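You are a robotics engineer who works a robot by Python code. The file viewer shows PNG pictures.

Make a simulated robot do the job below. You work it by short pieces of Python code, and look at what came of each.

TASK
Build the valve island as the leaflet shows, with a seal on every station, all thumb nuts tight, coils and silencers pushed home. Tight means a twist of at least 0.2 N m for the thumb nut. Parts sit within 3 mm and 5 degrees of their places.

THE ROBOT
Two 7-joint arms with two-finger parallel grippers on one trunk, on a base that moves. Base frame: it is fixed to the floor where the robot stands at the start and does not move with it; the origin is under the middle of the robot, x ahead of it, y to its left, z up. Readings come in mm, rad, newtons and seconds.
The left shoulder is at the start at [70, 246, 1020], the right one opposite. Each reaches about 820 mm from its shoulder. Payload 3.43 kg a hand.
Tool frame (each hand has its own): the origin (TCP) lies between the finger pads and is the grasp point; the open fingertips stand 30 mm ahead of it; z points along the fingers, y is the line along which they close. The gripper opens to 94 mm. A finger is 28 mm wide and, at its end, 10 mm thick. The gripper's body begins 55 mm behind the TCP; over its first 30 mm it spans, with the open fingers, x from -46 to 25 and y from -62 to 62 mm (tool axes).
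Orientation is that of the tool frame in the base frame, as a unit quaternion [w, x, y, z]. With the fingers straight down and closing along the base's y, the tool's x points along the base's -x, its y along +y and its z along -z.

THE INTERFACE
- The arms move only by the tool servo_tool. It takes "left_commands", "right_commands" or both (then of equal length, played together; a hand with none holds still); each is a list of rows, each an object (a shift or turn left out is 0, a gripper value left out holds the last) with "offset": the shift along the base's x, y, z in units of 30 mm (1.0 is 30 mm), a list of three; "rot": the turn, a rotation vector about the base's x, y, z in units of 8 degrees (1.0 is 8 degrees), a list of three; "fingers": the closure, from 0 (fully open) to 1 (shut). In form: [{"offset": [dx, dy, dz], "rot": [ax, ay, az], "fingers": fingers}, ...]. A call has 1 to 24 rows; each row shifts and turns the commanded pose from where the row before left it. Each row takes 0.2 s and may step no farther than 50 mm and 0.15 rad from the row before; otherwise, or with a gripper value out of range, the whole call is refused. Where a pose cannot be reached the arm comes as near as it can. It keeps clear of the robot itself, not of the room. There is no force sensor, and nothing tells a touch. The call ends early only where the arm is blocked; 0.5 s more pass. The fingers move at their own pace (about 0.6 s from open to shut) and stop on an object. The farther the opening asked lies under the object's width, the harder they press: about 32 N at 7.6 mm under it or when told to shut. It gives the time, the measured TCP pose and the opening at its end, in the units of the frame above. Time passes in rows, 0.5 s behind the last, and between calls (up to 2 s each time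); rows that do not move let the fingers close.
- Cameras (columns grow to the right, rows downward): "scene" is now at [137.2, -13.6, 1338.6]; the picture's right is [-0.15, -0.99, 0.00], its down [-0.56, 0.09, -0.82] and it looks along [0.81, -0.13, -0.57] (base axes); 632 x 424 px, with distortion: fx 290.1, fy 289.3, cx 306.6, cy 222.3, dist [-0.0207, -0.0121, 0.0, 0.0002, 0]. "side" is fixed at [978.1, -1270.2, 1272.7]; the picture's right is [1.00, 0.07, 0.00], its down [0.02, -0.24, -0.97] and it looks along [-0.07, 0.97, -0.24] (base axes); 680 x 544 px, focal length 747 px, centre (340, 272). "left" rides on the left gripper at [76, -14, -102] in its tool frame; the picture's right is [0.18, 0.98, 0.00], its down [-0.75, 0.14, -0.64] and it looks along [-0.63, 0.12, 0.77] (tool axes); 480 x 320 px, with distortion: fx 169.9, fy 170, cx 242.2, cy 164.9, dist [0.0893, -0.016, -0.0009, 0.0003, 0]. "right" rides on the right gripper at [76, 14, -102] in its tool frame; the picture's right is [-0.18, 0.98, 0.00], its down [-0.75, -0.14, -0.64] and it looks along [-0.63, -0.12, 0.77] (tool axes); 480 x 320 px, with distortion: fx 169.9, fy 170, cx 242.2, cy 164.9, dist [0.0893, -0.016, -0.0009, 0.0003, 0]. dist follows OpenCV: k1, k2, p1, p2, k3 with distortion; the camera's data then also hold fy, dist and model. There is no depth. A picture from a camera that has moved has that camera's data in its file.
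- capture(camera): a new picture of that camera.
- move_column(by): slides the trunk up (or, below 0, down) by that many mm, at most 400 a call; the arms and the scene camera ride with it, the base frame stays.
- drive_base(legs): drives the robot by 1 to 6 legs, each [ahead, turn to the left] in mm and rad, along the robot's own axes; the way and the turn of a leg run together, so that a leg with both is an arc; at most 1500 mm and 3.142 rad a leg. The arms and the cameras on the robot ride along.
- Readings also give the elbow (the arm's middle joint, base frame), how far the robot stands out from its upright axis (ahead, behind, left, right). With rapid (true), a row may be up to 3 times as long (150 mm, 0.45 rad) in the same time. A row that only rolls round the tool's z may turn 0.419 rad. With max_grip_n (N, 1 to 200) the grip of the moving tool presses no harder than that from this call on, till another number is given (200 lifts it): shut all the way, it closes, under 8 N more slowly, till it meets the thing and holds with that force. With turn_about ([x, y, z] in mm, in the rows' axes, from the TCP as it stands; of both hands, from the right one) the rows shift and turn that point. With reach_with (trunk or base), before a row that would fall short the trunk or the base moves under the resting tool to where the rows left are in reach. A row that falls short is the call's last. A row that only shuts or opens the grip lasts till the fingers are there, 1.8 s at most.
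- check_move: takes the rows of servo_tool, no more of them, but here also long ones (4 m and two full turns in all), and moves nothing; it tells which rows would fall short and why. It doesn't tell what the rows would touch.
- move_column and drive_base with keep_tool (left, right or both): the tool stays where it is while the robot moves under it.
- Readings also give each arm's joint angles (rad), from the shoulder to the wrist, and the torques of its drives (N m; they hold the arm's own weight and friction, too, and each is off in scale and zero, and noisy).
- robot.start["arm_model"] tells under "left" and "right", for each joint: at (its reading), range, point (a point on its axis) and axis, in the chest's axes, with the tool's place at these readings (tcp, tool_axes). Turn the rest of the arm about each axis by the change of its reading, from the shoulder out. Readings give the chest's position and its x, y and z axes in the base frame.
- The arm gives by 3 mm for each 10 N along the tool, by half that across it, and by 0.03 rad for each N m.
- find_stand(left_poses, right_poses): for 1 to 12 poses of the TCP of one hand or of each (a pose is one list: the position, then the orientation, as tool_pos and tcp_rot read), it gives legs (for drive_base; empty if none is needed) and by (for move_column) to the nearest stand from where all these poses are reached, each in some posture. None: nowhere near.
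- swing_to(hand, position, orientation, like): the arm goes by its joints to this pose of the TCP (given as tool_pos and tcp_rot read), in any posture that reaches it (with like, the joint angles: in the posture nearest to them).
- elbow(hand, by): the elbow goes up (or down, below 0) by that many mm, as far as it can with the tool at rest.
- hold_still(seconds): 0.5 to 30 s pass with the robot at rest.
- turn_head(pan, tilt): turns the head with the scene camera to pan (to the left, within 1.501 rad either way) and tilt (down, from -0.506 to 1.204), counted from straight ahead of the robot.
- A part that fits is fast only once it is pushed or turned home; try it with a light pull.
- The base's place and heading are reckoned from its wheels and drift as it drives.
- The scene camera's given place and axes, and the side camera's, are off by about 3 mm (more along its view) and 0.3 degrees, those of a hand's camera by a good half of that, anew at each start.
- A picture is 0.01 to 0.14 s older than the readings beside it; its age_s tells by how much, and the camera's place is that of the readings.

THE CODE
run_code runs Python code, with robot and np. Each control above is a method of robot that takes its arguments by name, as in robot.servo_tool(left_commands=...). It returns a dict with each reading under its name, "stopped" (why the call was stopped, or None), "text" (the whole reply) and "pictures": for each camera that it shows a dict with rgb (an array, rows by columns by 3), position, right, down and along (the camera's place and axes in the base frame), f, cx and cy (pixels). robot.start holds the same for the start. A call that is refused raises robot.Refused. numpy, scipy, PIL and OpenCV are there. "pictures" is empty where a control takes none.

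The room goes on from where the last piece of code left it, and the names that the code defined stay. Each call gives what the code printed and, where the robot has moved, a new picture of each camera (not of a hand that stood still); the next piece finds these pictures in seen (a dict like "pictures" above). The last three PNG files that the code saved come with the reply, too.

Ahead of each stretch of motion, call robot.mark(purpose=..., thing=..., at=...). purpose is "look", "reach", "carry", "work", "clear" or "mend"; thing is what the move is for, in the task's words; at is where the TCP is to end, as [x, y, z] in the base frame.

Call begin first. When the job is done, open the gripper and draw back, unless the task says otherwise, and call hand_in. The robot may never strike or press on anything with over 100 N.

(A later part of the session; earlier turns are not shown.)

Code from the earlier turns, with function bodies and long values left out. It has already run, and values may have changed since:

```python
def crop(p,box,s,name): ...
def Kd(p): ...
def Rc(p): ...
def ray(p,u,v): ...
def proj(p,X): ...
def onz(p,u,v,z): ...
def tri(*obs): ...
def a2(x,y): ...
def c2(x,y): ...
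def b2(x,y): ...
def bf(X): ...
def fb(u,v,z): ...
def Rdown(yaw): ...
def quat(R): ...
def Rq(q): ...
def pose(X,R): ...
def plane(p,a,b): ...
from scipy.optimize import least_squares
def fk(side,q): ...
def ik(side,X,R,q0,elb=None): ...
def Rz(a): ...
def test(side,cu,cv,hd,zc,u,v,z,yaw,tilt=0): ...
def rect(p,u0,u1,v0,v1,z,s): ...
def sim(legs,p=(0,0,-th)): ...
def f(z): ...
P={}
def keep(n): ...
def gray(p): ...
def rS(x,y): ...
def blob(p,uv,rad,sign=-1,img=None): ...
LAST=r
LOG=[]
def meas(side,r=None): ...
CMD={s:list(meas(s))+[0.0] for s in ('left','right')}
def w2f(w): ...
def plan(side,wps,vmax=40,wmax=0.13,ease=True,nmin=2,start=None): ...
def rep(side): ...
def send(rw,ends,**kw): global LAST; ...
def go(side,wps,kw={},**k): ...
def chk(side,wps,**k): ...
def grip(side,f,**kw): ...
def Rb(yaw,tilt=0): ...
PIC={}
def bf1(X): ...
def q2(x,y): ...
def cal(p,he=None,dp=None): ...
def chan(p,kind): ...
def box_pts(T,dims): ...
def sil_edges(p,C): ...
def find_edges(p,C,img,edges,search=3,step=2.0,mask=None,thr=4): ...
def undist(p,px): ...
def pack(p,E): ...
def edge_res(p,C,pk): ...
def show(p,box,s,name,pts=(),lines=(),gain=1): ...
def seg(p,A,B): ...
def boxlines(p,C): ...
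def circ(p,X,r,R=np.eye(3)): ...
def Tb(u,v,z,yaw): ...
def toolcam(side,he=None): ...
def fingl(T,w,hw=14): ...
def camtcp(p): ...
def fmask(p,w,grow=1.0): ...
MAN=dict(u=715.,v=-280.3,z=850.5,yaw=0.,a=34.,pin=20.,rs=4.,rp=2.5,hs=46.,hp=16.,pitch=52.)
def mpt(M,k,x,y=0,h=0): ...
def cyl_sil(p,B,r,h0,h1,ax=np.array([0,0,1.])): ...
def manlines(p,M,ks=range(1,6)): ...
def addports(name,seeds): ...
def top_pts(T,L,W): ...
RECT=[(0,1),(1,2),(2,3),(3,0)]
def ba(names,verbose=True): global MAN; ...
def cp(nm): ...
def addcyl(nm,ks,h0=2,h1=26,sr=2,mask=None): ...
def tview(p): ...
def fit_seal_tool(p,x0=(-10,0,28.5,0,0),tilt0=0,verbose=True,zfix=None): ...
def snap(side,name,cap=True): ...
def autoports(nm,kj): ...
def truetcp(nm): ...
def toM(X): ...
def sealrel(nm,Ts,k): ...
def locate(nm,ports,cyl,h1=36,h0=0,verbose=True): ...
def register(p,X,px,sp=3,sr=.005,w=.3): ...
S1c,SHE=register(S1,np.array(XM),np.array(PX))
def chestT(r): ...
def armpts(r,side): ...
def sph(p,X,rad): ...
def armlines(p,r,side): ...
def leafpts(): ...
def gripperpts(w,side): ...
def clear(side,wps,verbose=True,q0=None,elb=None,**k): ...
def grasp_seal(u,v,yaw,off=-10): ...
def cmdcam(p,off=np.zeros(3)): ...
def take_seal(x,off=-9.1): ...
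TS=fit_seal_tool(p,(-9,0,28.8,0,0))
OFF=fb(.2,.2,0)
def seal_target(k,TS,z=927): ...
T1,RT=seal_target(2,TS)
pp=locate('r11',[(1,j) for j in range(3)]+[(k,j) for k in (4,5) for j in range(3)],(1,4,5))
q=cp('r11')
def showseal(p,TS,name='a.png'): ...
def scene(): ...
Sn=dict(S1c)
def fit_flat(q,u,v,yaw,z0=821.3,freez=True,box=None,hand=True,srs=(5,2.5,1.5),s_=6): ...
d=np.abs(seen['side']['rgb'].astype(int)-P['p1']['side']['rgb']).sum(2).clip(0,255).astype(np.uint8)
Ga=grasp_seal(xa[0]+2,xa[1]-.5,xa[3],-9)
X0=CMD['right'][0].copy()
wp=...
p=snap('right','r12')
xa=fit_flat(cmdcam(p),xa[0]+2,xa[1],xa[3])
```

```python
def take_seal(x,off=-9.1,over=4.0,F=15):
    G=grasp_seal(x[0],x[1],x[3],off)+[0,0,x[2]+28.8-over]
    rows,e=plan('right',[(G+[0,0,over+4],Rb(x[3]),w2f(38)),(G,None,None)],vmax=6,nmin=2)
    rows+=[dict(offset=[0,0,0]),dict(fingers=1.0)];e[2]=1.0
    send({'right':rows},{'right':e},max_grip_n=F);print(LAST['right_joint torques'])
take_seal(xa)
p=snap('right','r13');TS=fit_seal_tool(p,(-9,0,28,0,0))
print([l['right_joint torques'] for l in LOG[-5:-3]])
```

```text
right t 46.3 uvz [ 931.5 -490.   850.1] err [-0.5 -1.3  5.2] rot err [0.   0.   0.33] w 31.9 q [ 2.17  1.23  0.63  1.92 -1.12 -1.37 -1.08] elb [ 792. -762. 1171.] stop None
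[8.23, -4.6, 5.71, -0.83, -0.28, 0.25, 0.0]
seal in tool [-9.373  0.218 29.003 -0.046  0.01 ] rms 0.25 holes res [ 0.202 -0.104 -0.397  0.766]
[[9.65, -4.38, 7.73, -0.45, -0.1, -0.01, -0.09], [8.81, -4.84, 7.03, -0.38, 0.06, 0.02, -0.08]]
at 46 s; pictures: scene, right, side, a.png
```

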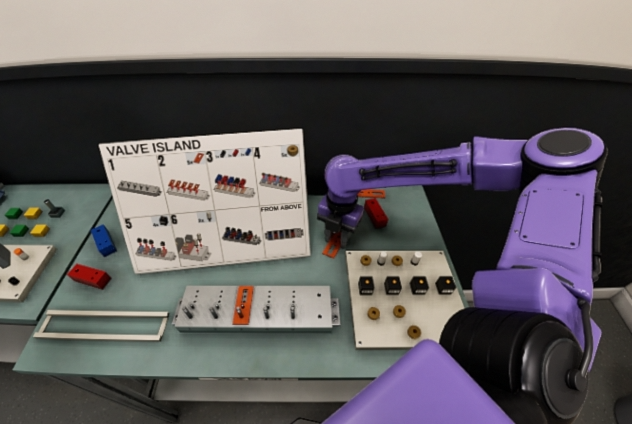

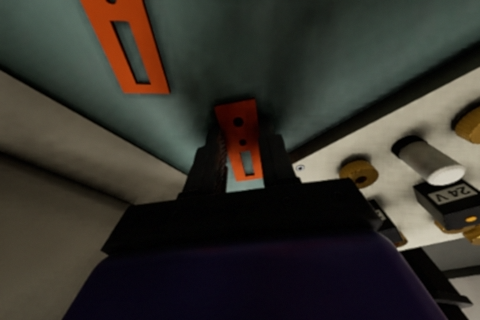

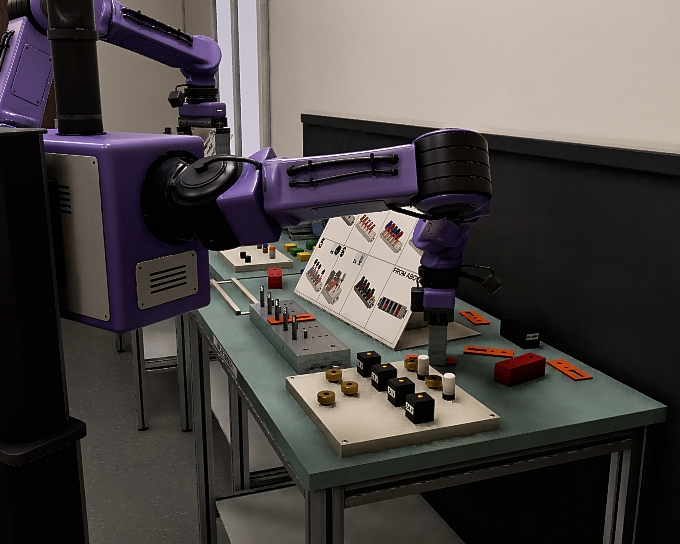

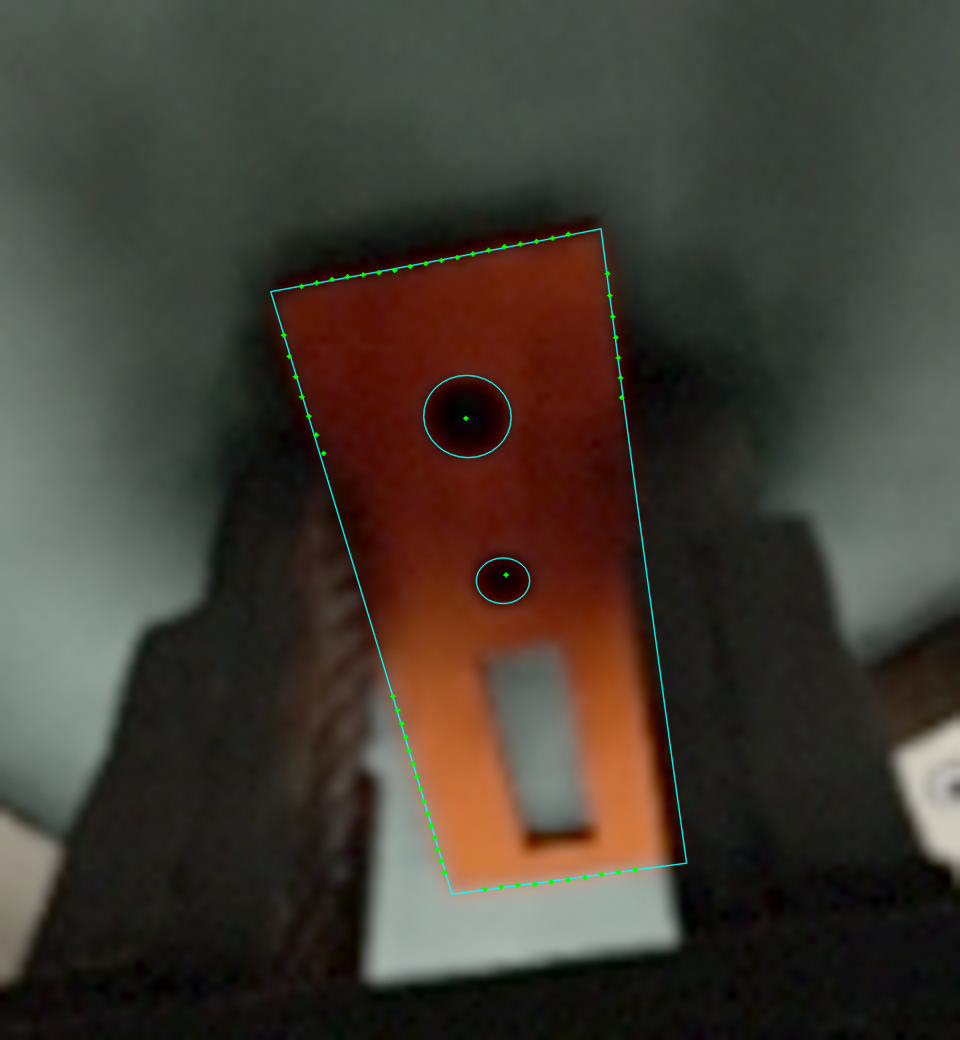

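```python
X0=CMD['right'][0].copy()
robot.mark(purpose='carry',thing='seal',at=(T1-[0,0,46]).tolist())
rows=[dict(offset=[0,0,d/30],fingers=1.0) for d in (3,4,6,9,12,12,9,5)]
send({'right':rows},{'right':[X0+[0,0,60],CMD['right'][1],1.0]},max_grip_n=9)
p=snap('right','r14');showseal(p,TS)
```

```text
right t 48.6 uvz [ 932.6 -489.9  905.1] err [ 0.5 -1.2  0.2] rot err [0.   0.   0.33] w 31.9 q [ 2.25  1.29  0.71  1.96 -1.02 -1.58 -1.01] elb [ 779. -776. 1176.] stop None
at 49 s; pictures: scene, right, side, a.png
```

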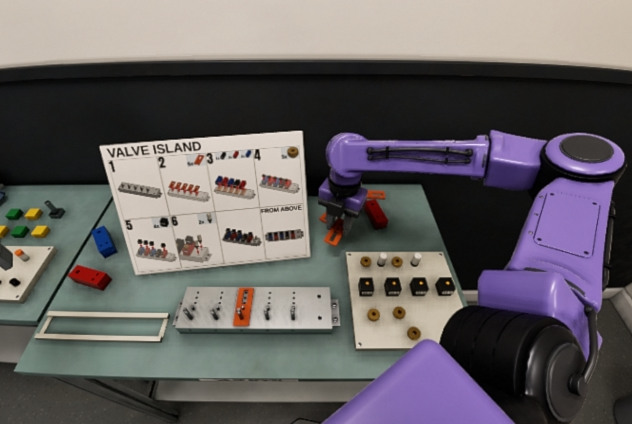

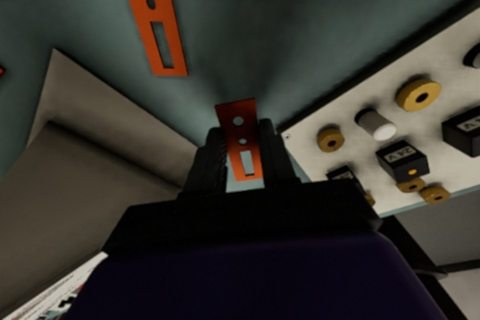

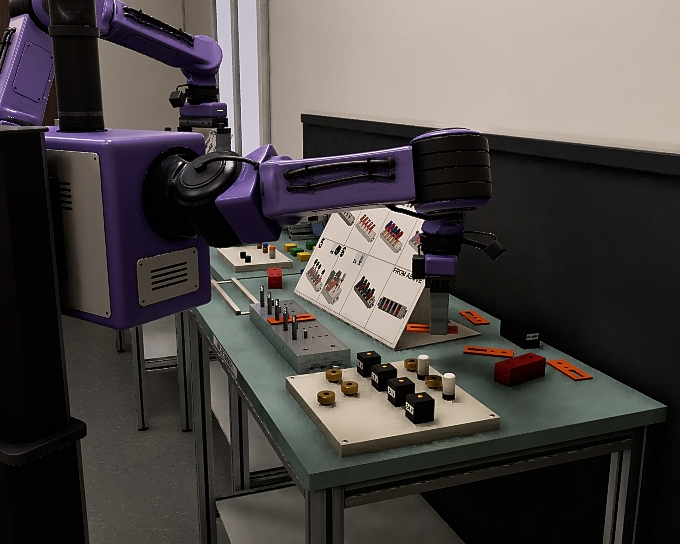

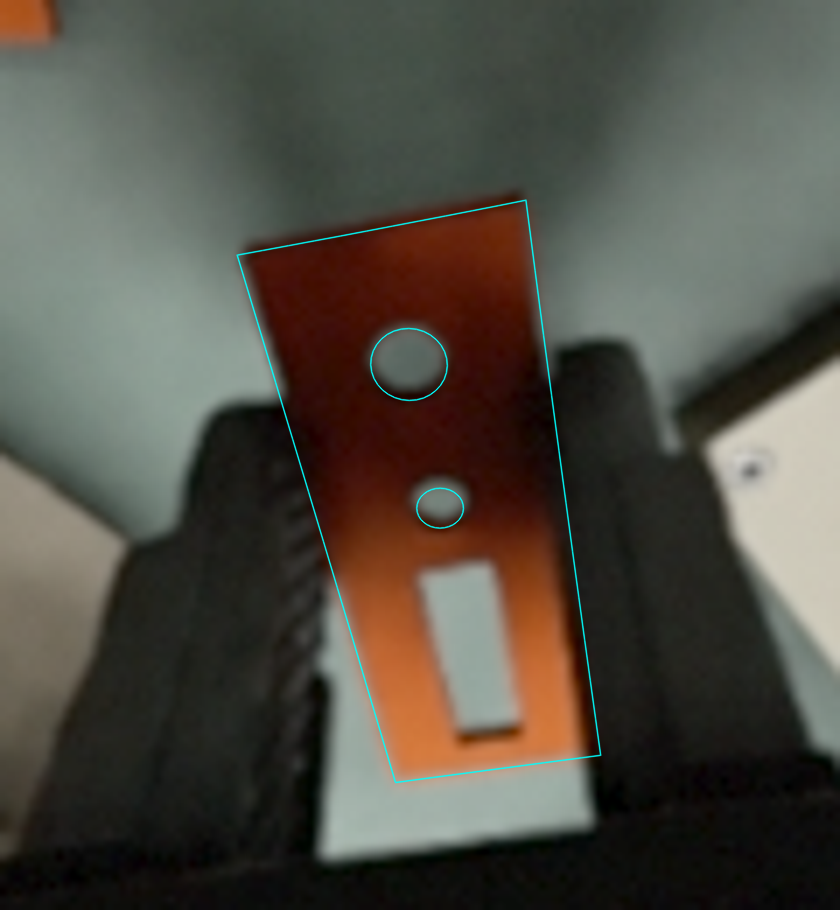

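```python
X0=CMD['right'][0].copy();T1,RT=seal_target(2,TS)
wp=[(X0+fb(-12,0,28),Rb(138),None),(fb(800,-380,945),Rb(70),None),(T1+[0,0,6],Rb(4),None),(T1,RT,None)]
clear('right',wp,wmax=.125,vmax=30)
go('right',wp,wmax=.125,vmax=30)
p=snap('right','r15');pp=locate('r15',[(1,j) for j in range(3)]+[(k,j) for k in (4,5) for j in range(3)],(1,4,5));h,pn=sealrel('r15',TS,2)
showseal(p,TS)
```

```text
n 23 grip/wrist/forearm-leaflet, wall: [ 33.  77.  85. 154.] at [0 0 0 0] ik err 0.0 q [ 2.35  0.14  0.74  1.89 -0.55 -1.    1.98] elb [ 746. -496. 1320.]
right t 53.5 uvz [ 730.5 -228.5  928.3] err [-0.2  0.6  1.3] rot err [-0.2  -0.16  0.37] w 31.9 q [ 2.38  0.12  0.72  1.89 -0.5  -0.99  1.94] elb [ 735. -496. 1325.] stop None
r15 dp [0.213 0.124 1.193] [0.001 0.014 0.054] rms 0.39 true-cmd [0.5 0.1 0.8]
hole [ 0.29  -0.264 49.998] pin [ 0.289 -0.169 50.007] yaw 0.27 tilt [ 0.03 -0.11]
at 54 s; pictures: scene, right, side, a.png
```

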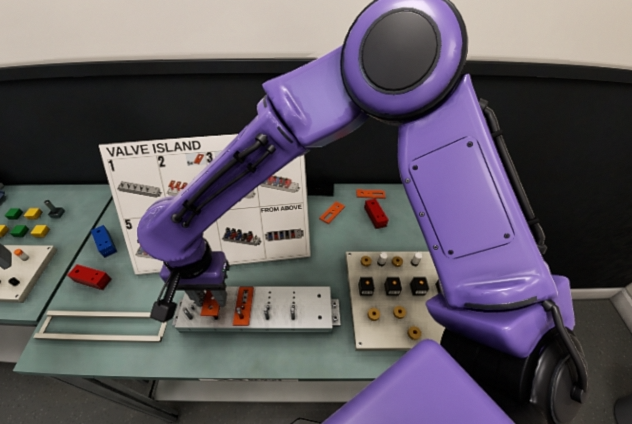

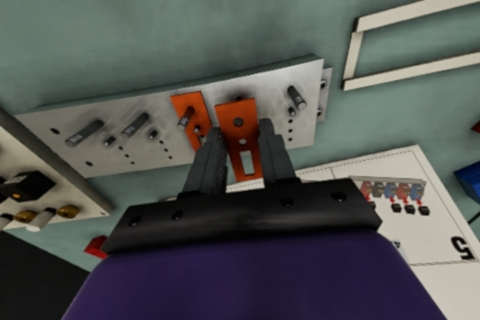

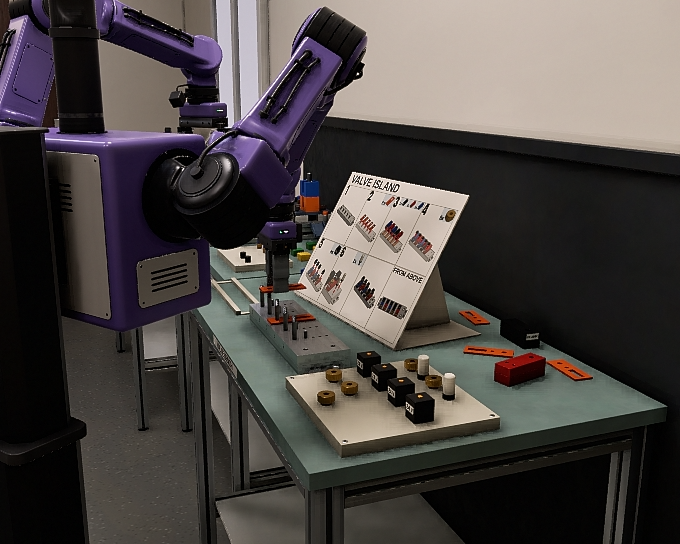

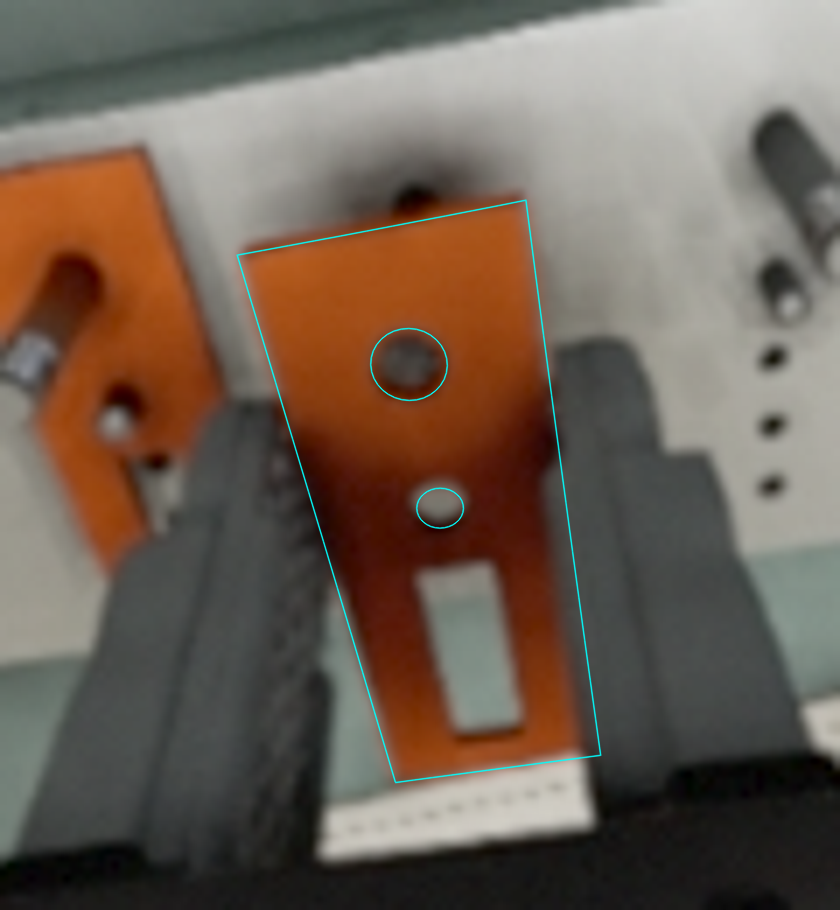

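```python
def put_seal(h,pn):
    X0=CMD['right'][0].copy();d=-fb(h[0],(h[1]+pn[1])/2,0);dz=h[2]-3.2
    steps=np.array([3,3,4,6,8,7,5,5,4,2.]);steps*=dz/steps.sum()
    rows=[dict(offset=((d if i==0 else 0*d)/30-[0,0,s/30]).tolist(),fingers=1.0) for i,s in enumerate(steps)]
    rows+=[dict(offset=[0,0,0]),dict(fingers=w2f(41))]
    send({'right':rows},{'right':[X0+d-[0,0,dz],CMD['right'][1],w2f(41)]})
put_seal(h,pn)
p=snap('right','r16');showseal(p,TS)
Sn=dict(S1c);Sn['rgb']=P['p1']['scene']['rgb'];Sn['w']=0
xb=fit_flat(Sn,1036,-484,143.5,freez=False,hand=False,box=(300,180,400,280));showseal(p,TS)
Gb=grasp_seal(xb[0]+2.5,xb[1]-.5,xb[3],-9)
X0=CMD['right'][0].copy()
wp=[(X0+[0,0,48],None,None),(fb(810,-400,955),Rb(55),w2f(44)),(fb(950,-510,945),Rb(105),None),(Gb+fb(-8,-3,905),Rb(136),None),(Gb+[0,0,861],Rb(xb[3]),None)]
clear('right',wp,wmax=.145)
```

```text
right t 56.6 uvz [ 732.  -228.8  881.9] err [1.6 0.  1.7] rot err [-0.11 -0.02  0.37] w 40.6 q [ 2.3   0.06  0.67  1.87 -0.59 -0.88  1.94] elb [ 746. -472. 1304.] stop None
seal [1035.32  -483.116  821.3    142.319] rms 0.12 47
n 21 grip/wrist/forearm-leaflet, wall: [32. 37. 45. 45.] at [16 19 19 20] ik err 0.0 q [ 2.    1.    0.73  1.42 -0.87 -1.36 -1.25] elb [ 820. -703. 1180.]
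at 57 s; pictures: scene, right, side, a.png
```

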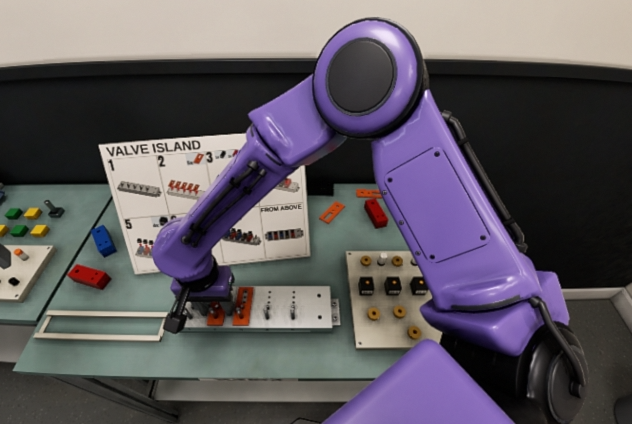

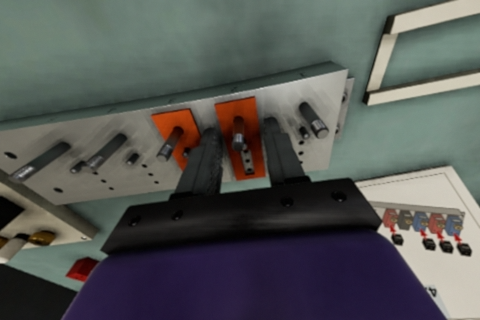

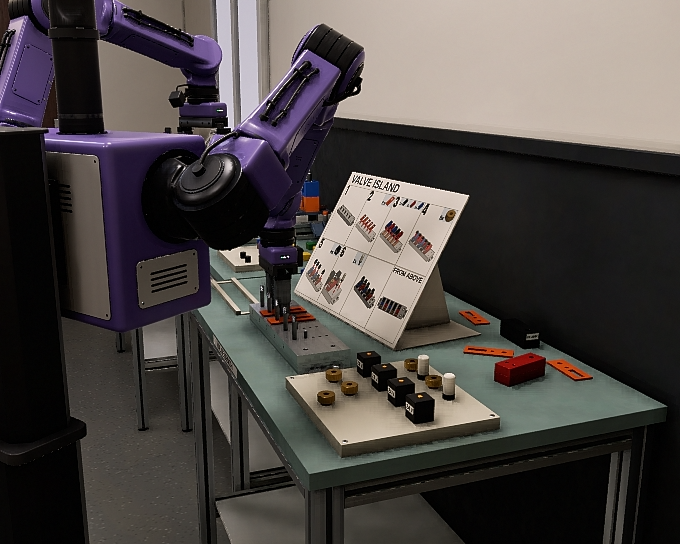

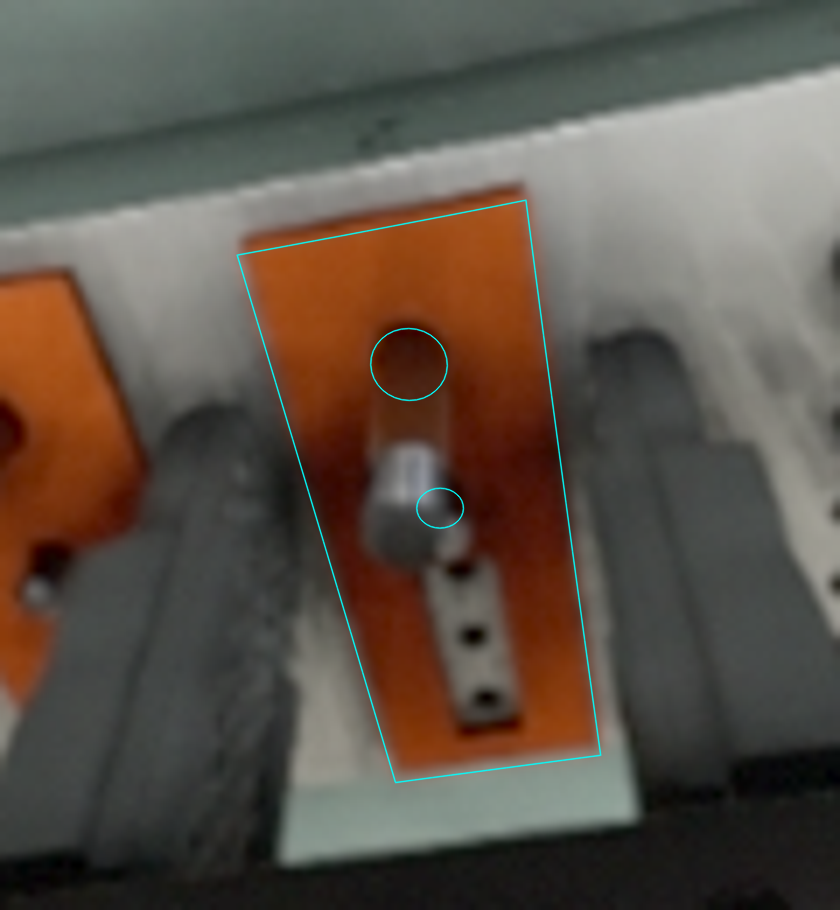

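```python
robot.mark(purpose='reach',thing='seal',at=(Gb+[0,0,850]).tolist())
go('right',wp,wmax=.145)
p=snap('right','r17');xb=fit_flat(cmdcam(p),xb[0]+2.5,xb[1],xb[3])
show(p,(0,0,480,260),3,'b.png',gain=2)
```

```text
right t 61.4 uvz [1046.3 -488.3  861. ] err [1.4 0.8 0. ] rot err [-0.13 -0.1   0.41] w 43.8 q [ 2.02  0.99  0.69  1.42 -0.85 -1.35 -1.26] elb [ 821. -700. 1181.] stop None
seal [1036.149 -483.804  821.082  142.02 ] rms 0.09 97
at 61 s; pictures: scene, right, side, a.png, b.png
```

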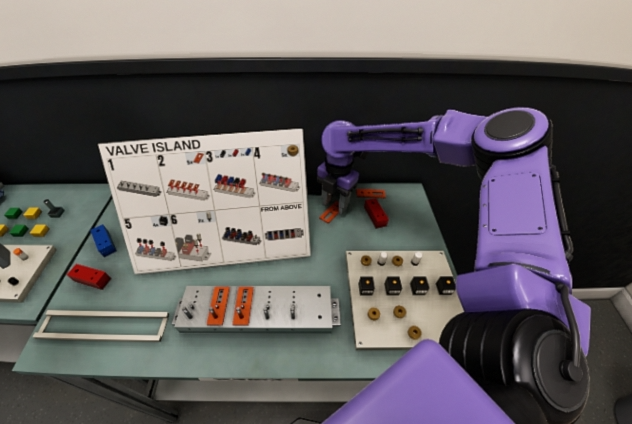

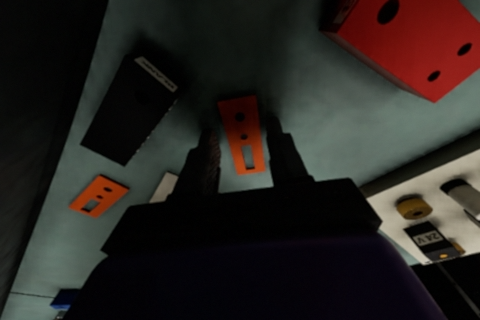

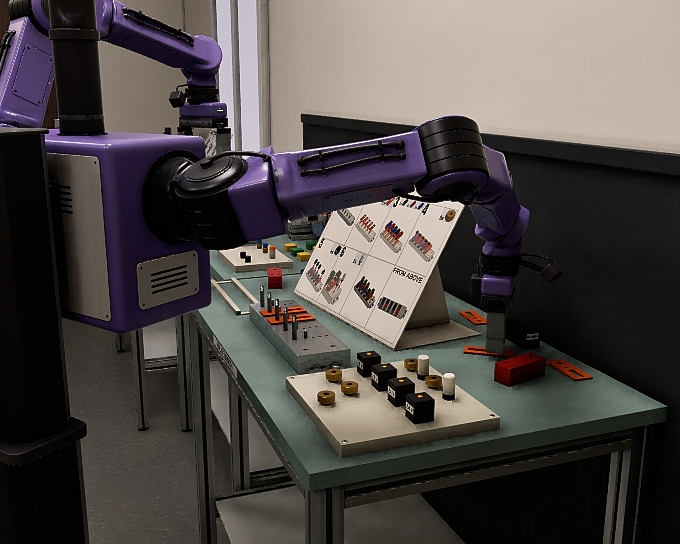

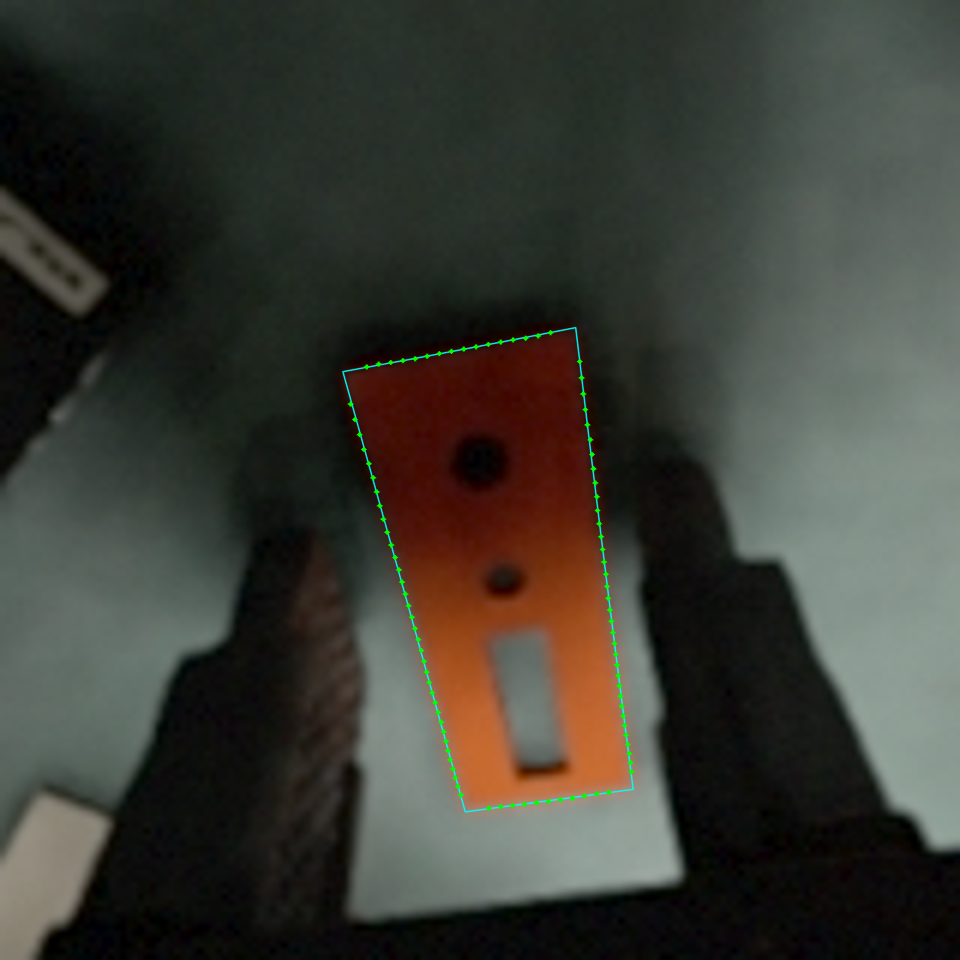

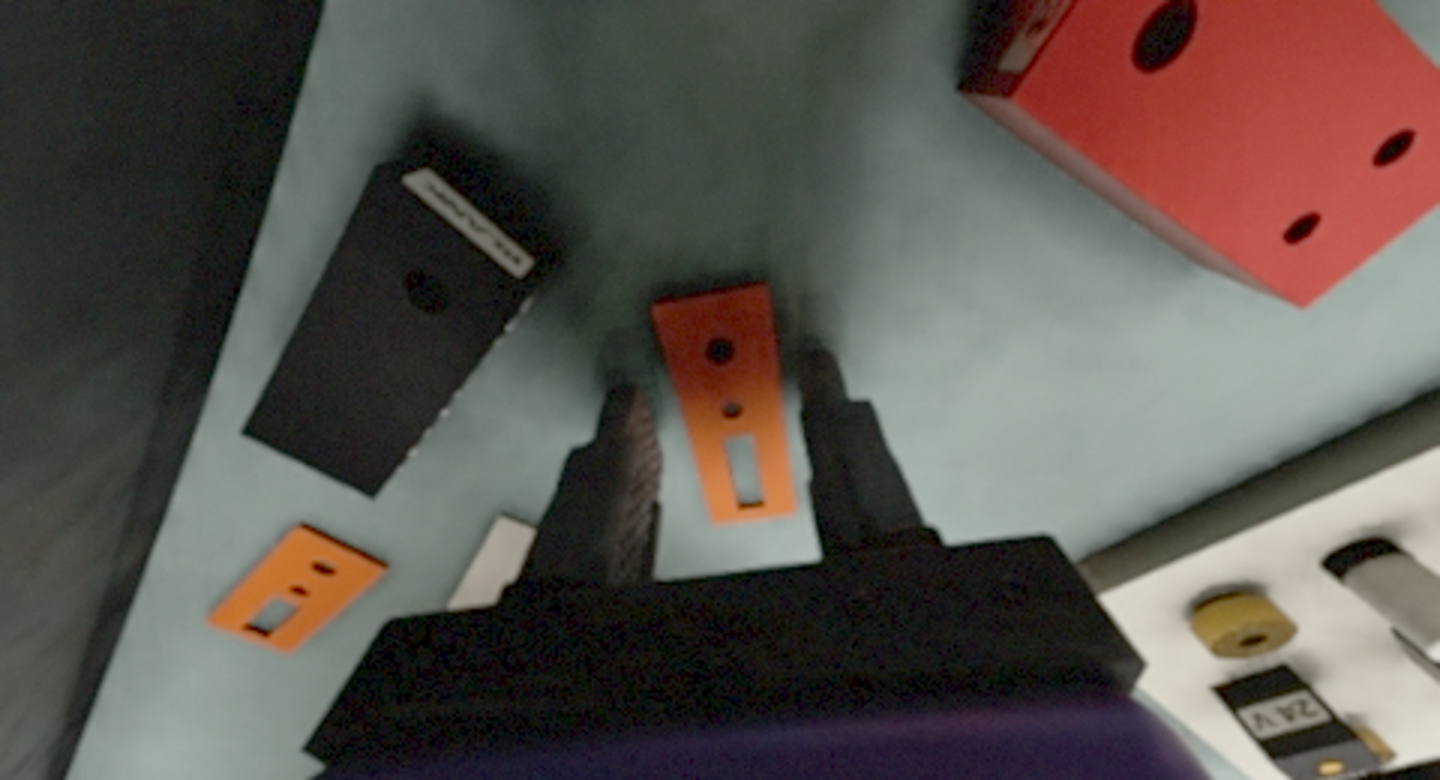

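```python
take_seal(xb,over=2.5,F=9)
p=snap('right','r18');TS=fit_seal_tool(p,(-9,0,29,0,0))
q=cmdcam(PIC['r17'])
xd=fit_flat(q,1110,-296,82,freez=False,box=(40,150,160,240),srs=(6,4,2,1.5),s_=8)
show(q,(0,240,120,320),10,'b.png',gain=2)
for px in [(245,433),(373,497),(385,163),(537,280)]: print([bf1(onz(q,px[0]/3-.5,px[1]/3-.5,z_)) for z_ in (846,848,850)])
for px in [(1303,307),(1017,97),(1165,35),(1302,228),(1393,147)]: print([bf1(onz(q,px[0]/3-.5,px[1]/3-.5,z_)) for z_ in (846,848,850)])
print(bf1(onz(q,958/3,92/3,818.5)))
for px in [(325,0),(200,380),(70,775)]: print('table edge',bf1(onz(q,px[0]/3-.5,px[1]/3-.5,818.5)))
```

```text
right t 63.3 uvz [1043.8 -489.8  849.8] err [ 0.5 -0.4  2.4] rot err [0.   0.   0.02] w 31.8 q [ 1.98  1.    0.73  1.42 -0.88 -1.33 -1.25] elb [ 821. -701. 1175.] stop None
[11.11, -4.17, 5.89, -2.0, -0.03, 0.0, -0.01]
seal in tool [-7.818  0.199 29.349  0.192 -0.21 ] rms 0.24 holes res [0.07  0.039 0.534 0.682]
seal [1115.103 -303.149  821.302   82.367] rms 0.27 62
[array([1138.7, -409.4,  846. ]), array([1138. , -411.8,  848. ]), array([1137.3, -414.2,  850. ])]
[array([1108.6, -407.6,  846. ]), array([1108.4, -410.1,  848. ]), array([1108.2, -412.5,  850. ])]
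[array([1133.5, -493.8,  846. ]), array([1132.9, -494.7,  848. ]), array([1132.3, -495.7,  850. ])]
[array([1103.7, -494. ,  846. ]), array([1103.6, -494.9,  848. ]), array([1103.5, -495.9,  850. ])]
[array([ 975.3, -597.2,  846. ]), array([ 977.4, -596.3,  848. ]), array([ 979.5, -595.5,  850. ])]
[array([1054.9, -576.7,  846. ]), array([1055.7, -576.3,  848. ]), array([1056.4, -575.8,  850. ])]
[array([1044.2, -595.4,  846. ]), array([1045.1, -594.6,  848. ]), array([1046. , -593.8,  850. ])]
[array([ 993.9, -601.3,  846. ]), array([ 995.7, -600.4,  848. ]), array([ 997.4, -599.5,  850. ])]
[array([ 997.7, -614.8,  846. ]), array([ 999.5, -613.6,  848. ]), array([1001.2, -612.5,  850. ])]
[1054.8 -575.8  818.5]
table edge [1158.4 -500.3  818.5]
table edge [1161.5 -389.2  818.5]
table edge [1160.   -51.5  818.5]
at 63 s; pictures: scene, right, side, a.png, b.png
```

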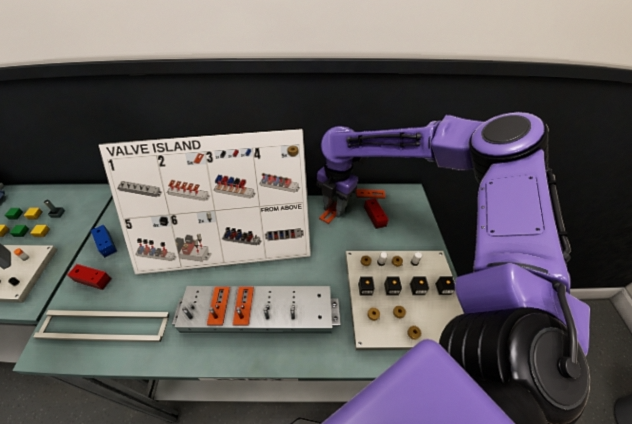

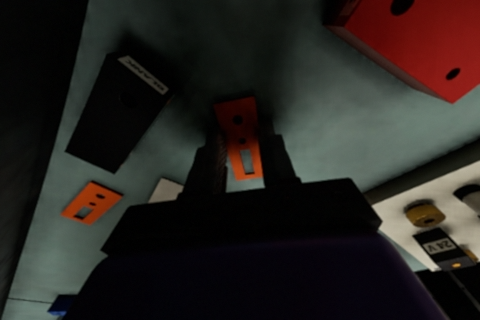

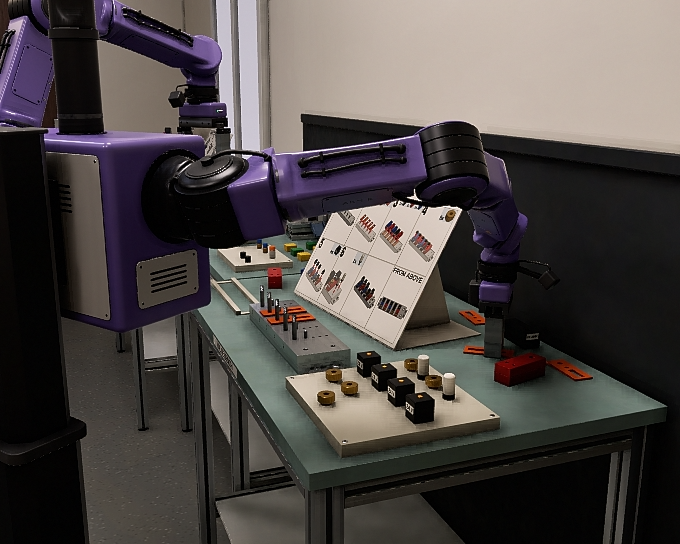

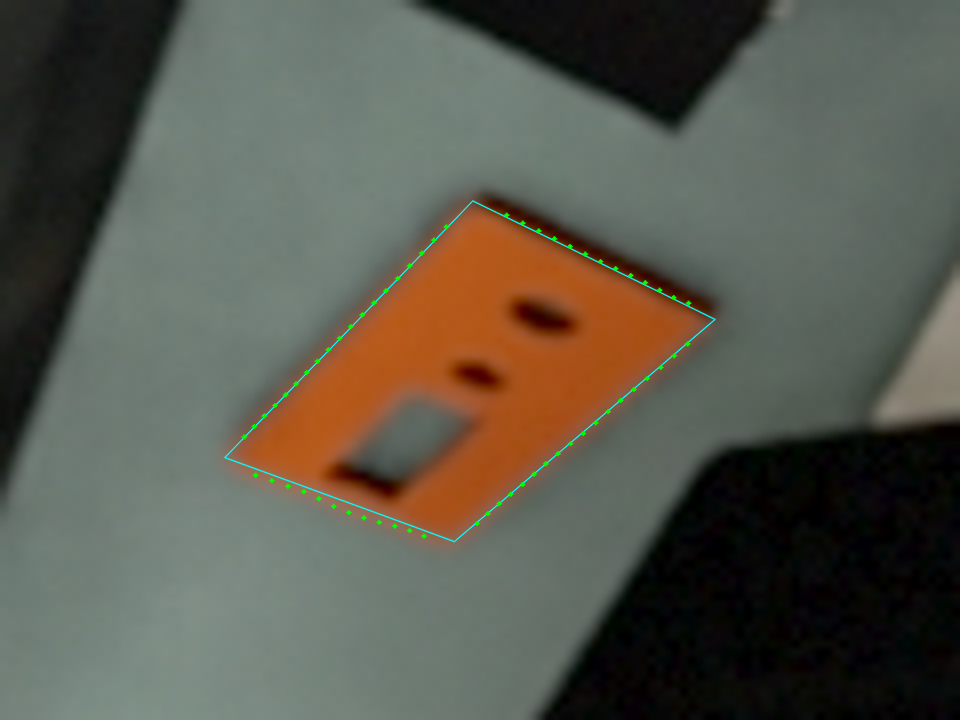

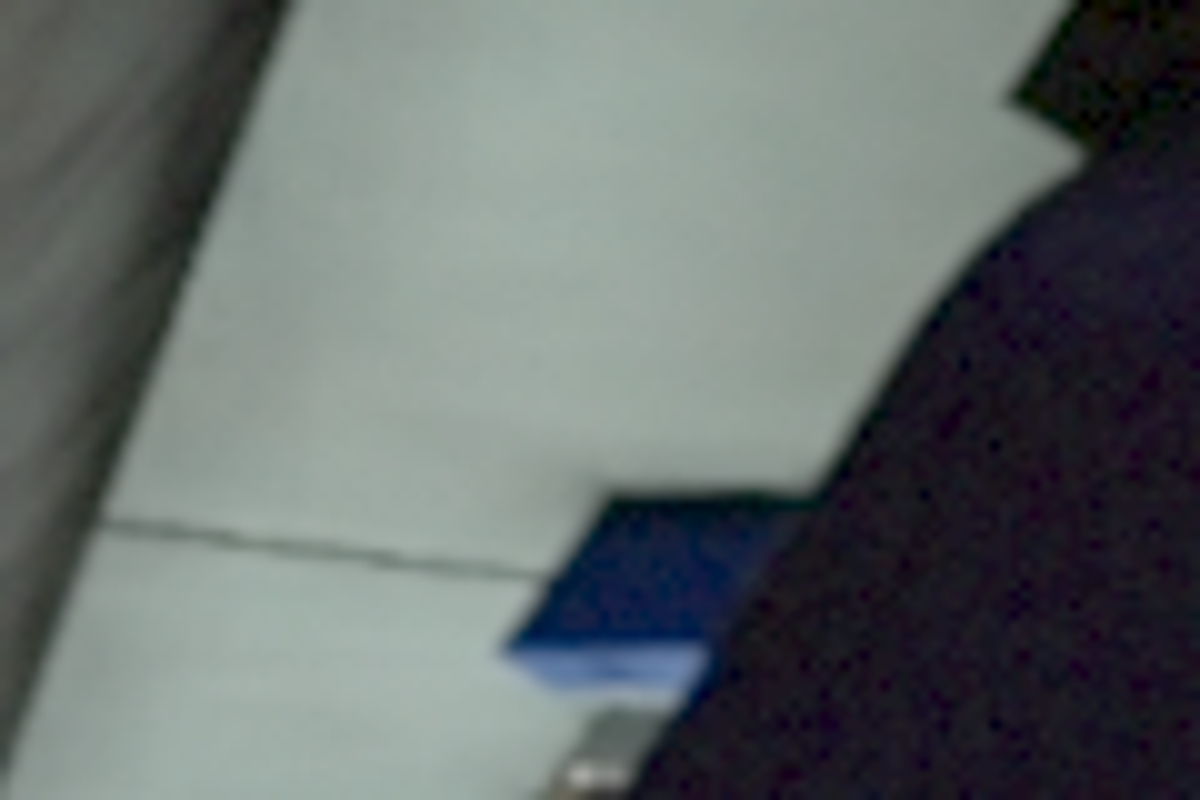

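```python
def lift_seal(h=60):
    X0=CMD['right'][0].copy();st_=np.array((3,4,7,11,13,12,10.));st_*=h/st_.sum()
    send({'right':[dict(offset=[0,0,d/30],fingers=1.0) for d in st_]},{'right':[X0+[0,0,h],CMD['right'][1],1.0]})
    assert LAST['right_grip_width']>25,'lost'
T1,RT=seal_target(4,TS)
robot.mark(purpose='carry',thing='seal',at=(T1-[0,0,46]).tolist())
lift_seal()
X0=CMD['right'][0].copy()
wp=[(X0+fb(-25,-10,22),Rb(130),None),(fb(900,-490,945),Rb(80),None),(T1+fb(3,-3,7),Rb(5),None),(T1,RT,None)]
clear('right',wp,wmax=.125,vmax=30)
go('right',wp,wmax=.125,vmax=30)
p=snap('right','r19');pp=locate('r19',[(1,j) for j in range(3)]+[(5,0)],(1,2,3,5),h0=6);h,pn=sealrel('r19',TS,4)
q=cp('r19');show(q,(100,0,460,220),4,'b.png',pp,lines=manlines(q,MAN),gain=1.4)
showseal(p,TS)
```

```text
right t 65.4 uvz [1043.  -489.9  908.2] err [-0.3 -0.5  0.8] rot err [0.   0.   0.02] w 31.8 q [ 2.13  1.03  0.7   1.47 -0.82 -1.48 -1.19] elb [ 812. -715. 1197.] stop None
n 22 grip/wrist/forearm-leaflet, wall: [29. 41. 49. 58.] at [2 0 0 0] ik err 0.0 q [ 2.54  0.39  0.6   2.25 -0.71 -0.92  1.98] elb [ 750. -583. 1340.]
right t 70.2 uvz [ 731.2 -332.6  927.5] err [-1.2  0.2  0.5] rot err [-0.15 -0.38  0.26] w 31.8 q [ 2.51  0.42  0.63  2.25 -0.74 -0.97  2.03] elb [ 756. -588. 1333.] stop None
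r19 dp [-0.605  0.775  0.234] [ 0.027  0.043 -0.015] rms 0.36 true-cmd [0.8 0.3 0.3]
hole [ 0.748  0.021 48.899] pin [ 0.747  0.098 49.074] yaw 0.22 tilt [ 0.5  -0.21]
at 70 s; pictures: scene, right, side, b.png, a.png
```

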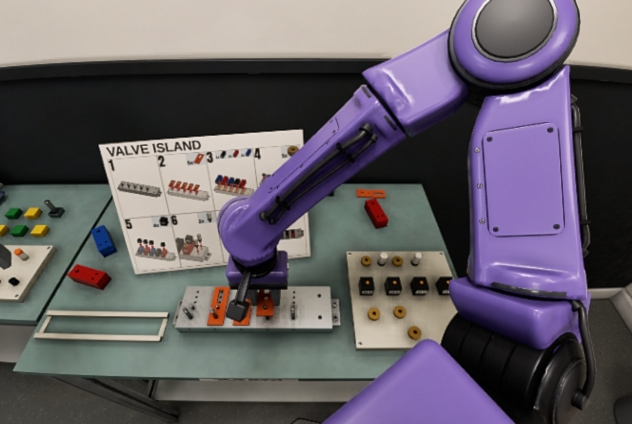

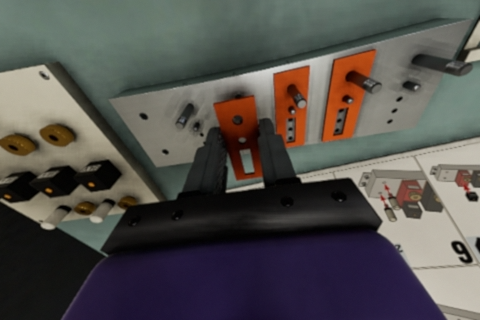

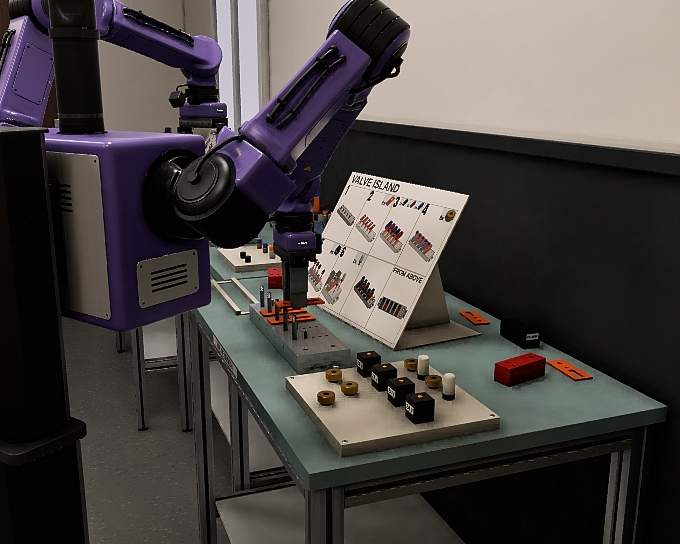

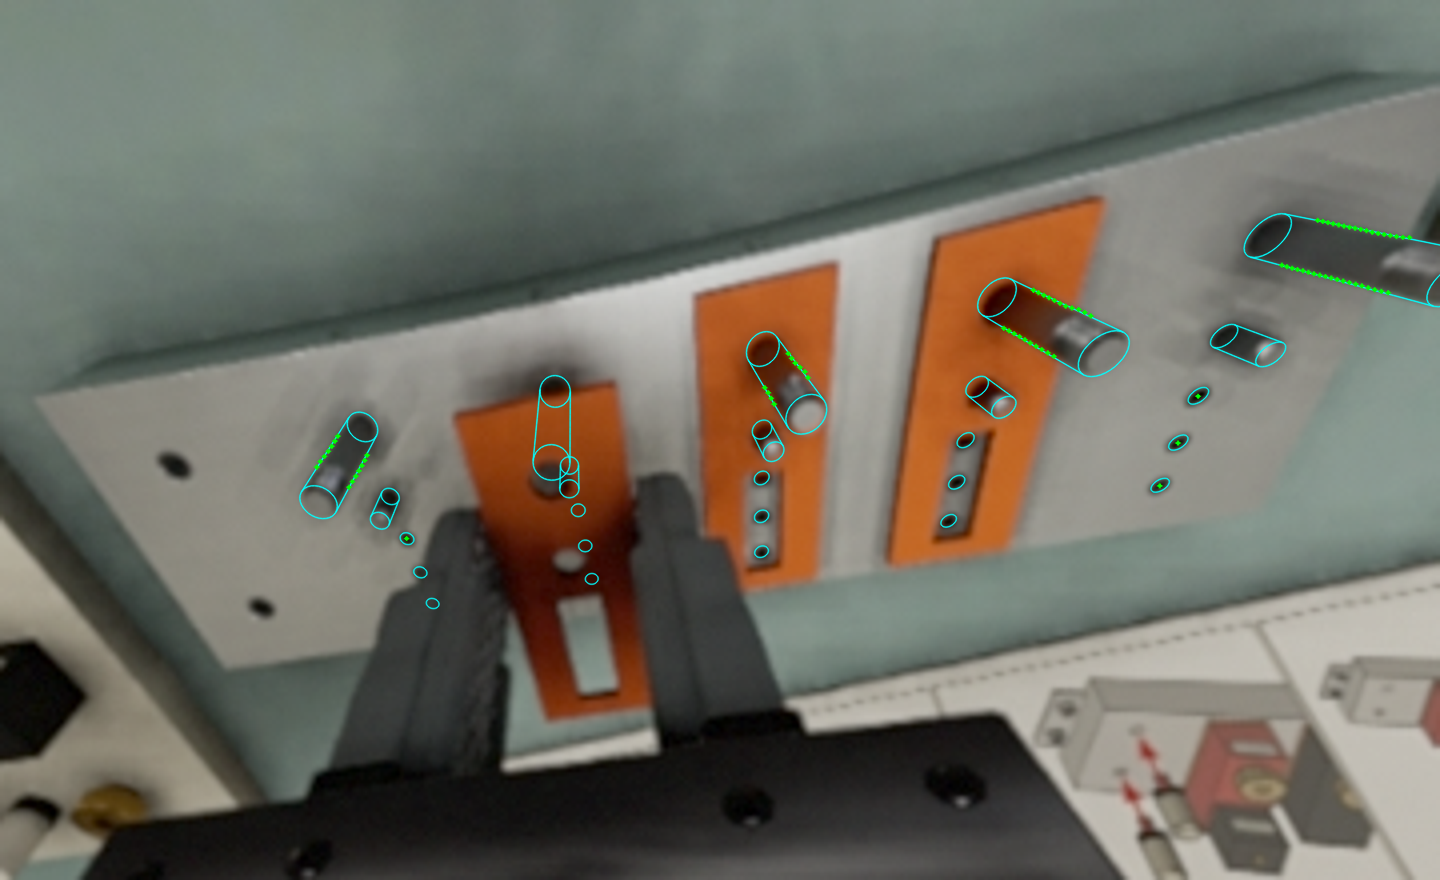

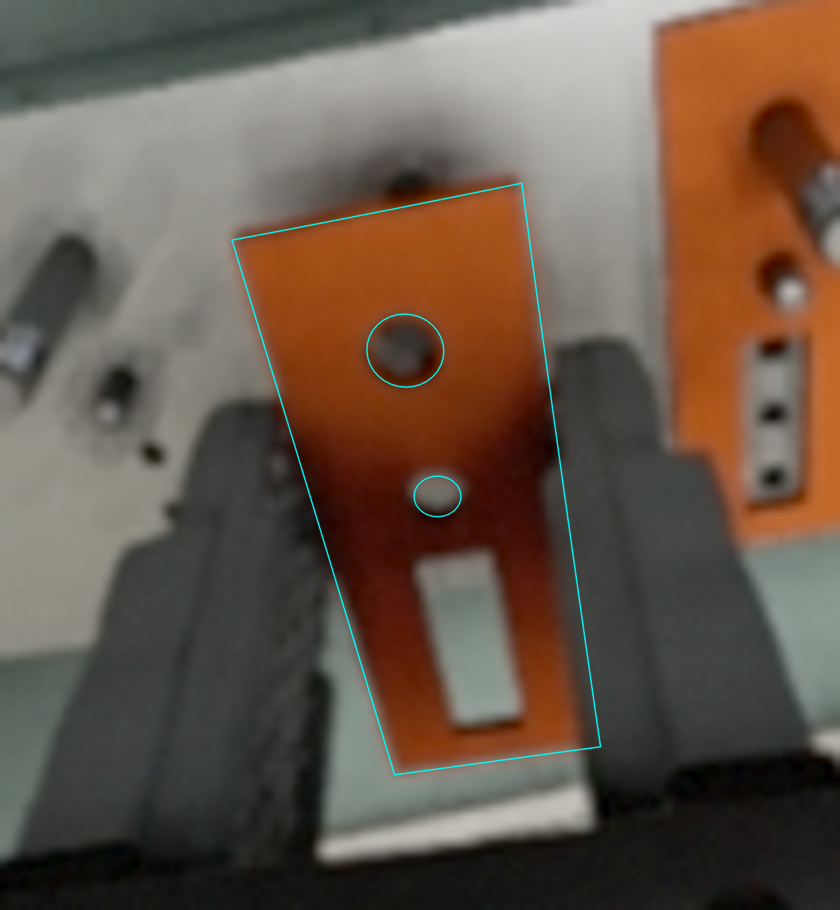

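```python
put_seal(h,pn)
p=snap('right','r20')
xc=fit_flat(Sn,1112.7,-604,-92.3,freez=False,hand=False,box=(300,180,400,280));showseal(p,TS)
Gc=grasp_seal(xc[0]+.5,xc[1]-.5,xc[3],-9)
X0=CMD['right'][0].copy()
wp=[(X0+[0,0,48],None,None),(fb(850,-480,950),Rb(-30),w2f(44)),(Gc+fb(-25,0,915),Rb(-85),None),(Gc+[0,0,885],Rb(xc[3]),None),(Gc+[0,0,861],None,None)]
clear('right',wp,wmax=.14);chk('right',wp,wmax=.14)
```

```text
right t 73.2 uvz [ 731.  -332.9  881.7] err [-0.6  0.   0.4] rot err [ 0.07 -0.34 -0.1 ] w 40.9 q [ 2.41  0.35  0.58  2.24 -0.89 -0.83  2.07] elb [ 769. -559. 1317.] stop None
seal [1113.224 -603.996  821.3    -93.385] rms 0.29 49
n 17 grip/wrist/forearm-leaflet, wall: [ 60. 120. 128.  11.] at [10  9  9 16] ik err 0.0 q [ 2.12  0.76  0.07  1.08 -0.21 -1.17  2.21] elb [ 826. -657. 1212.]
17 every row is in reach
at 73 s; pictures: scene, right, side, a.png
```

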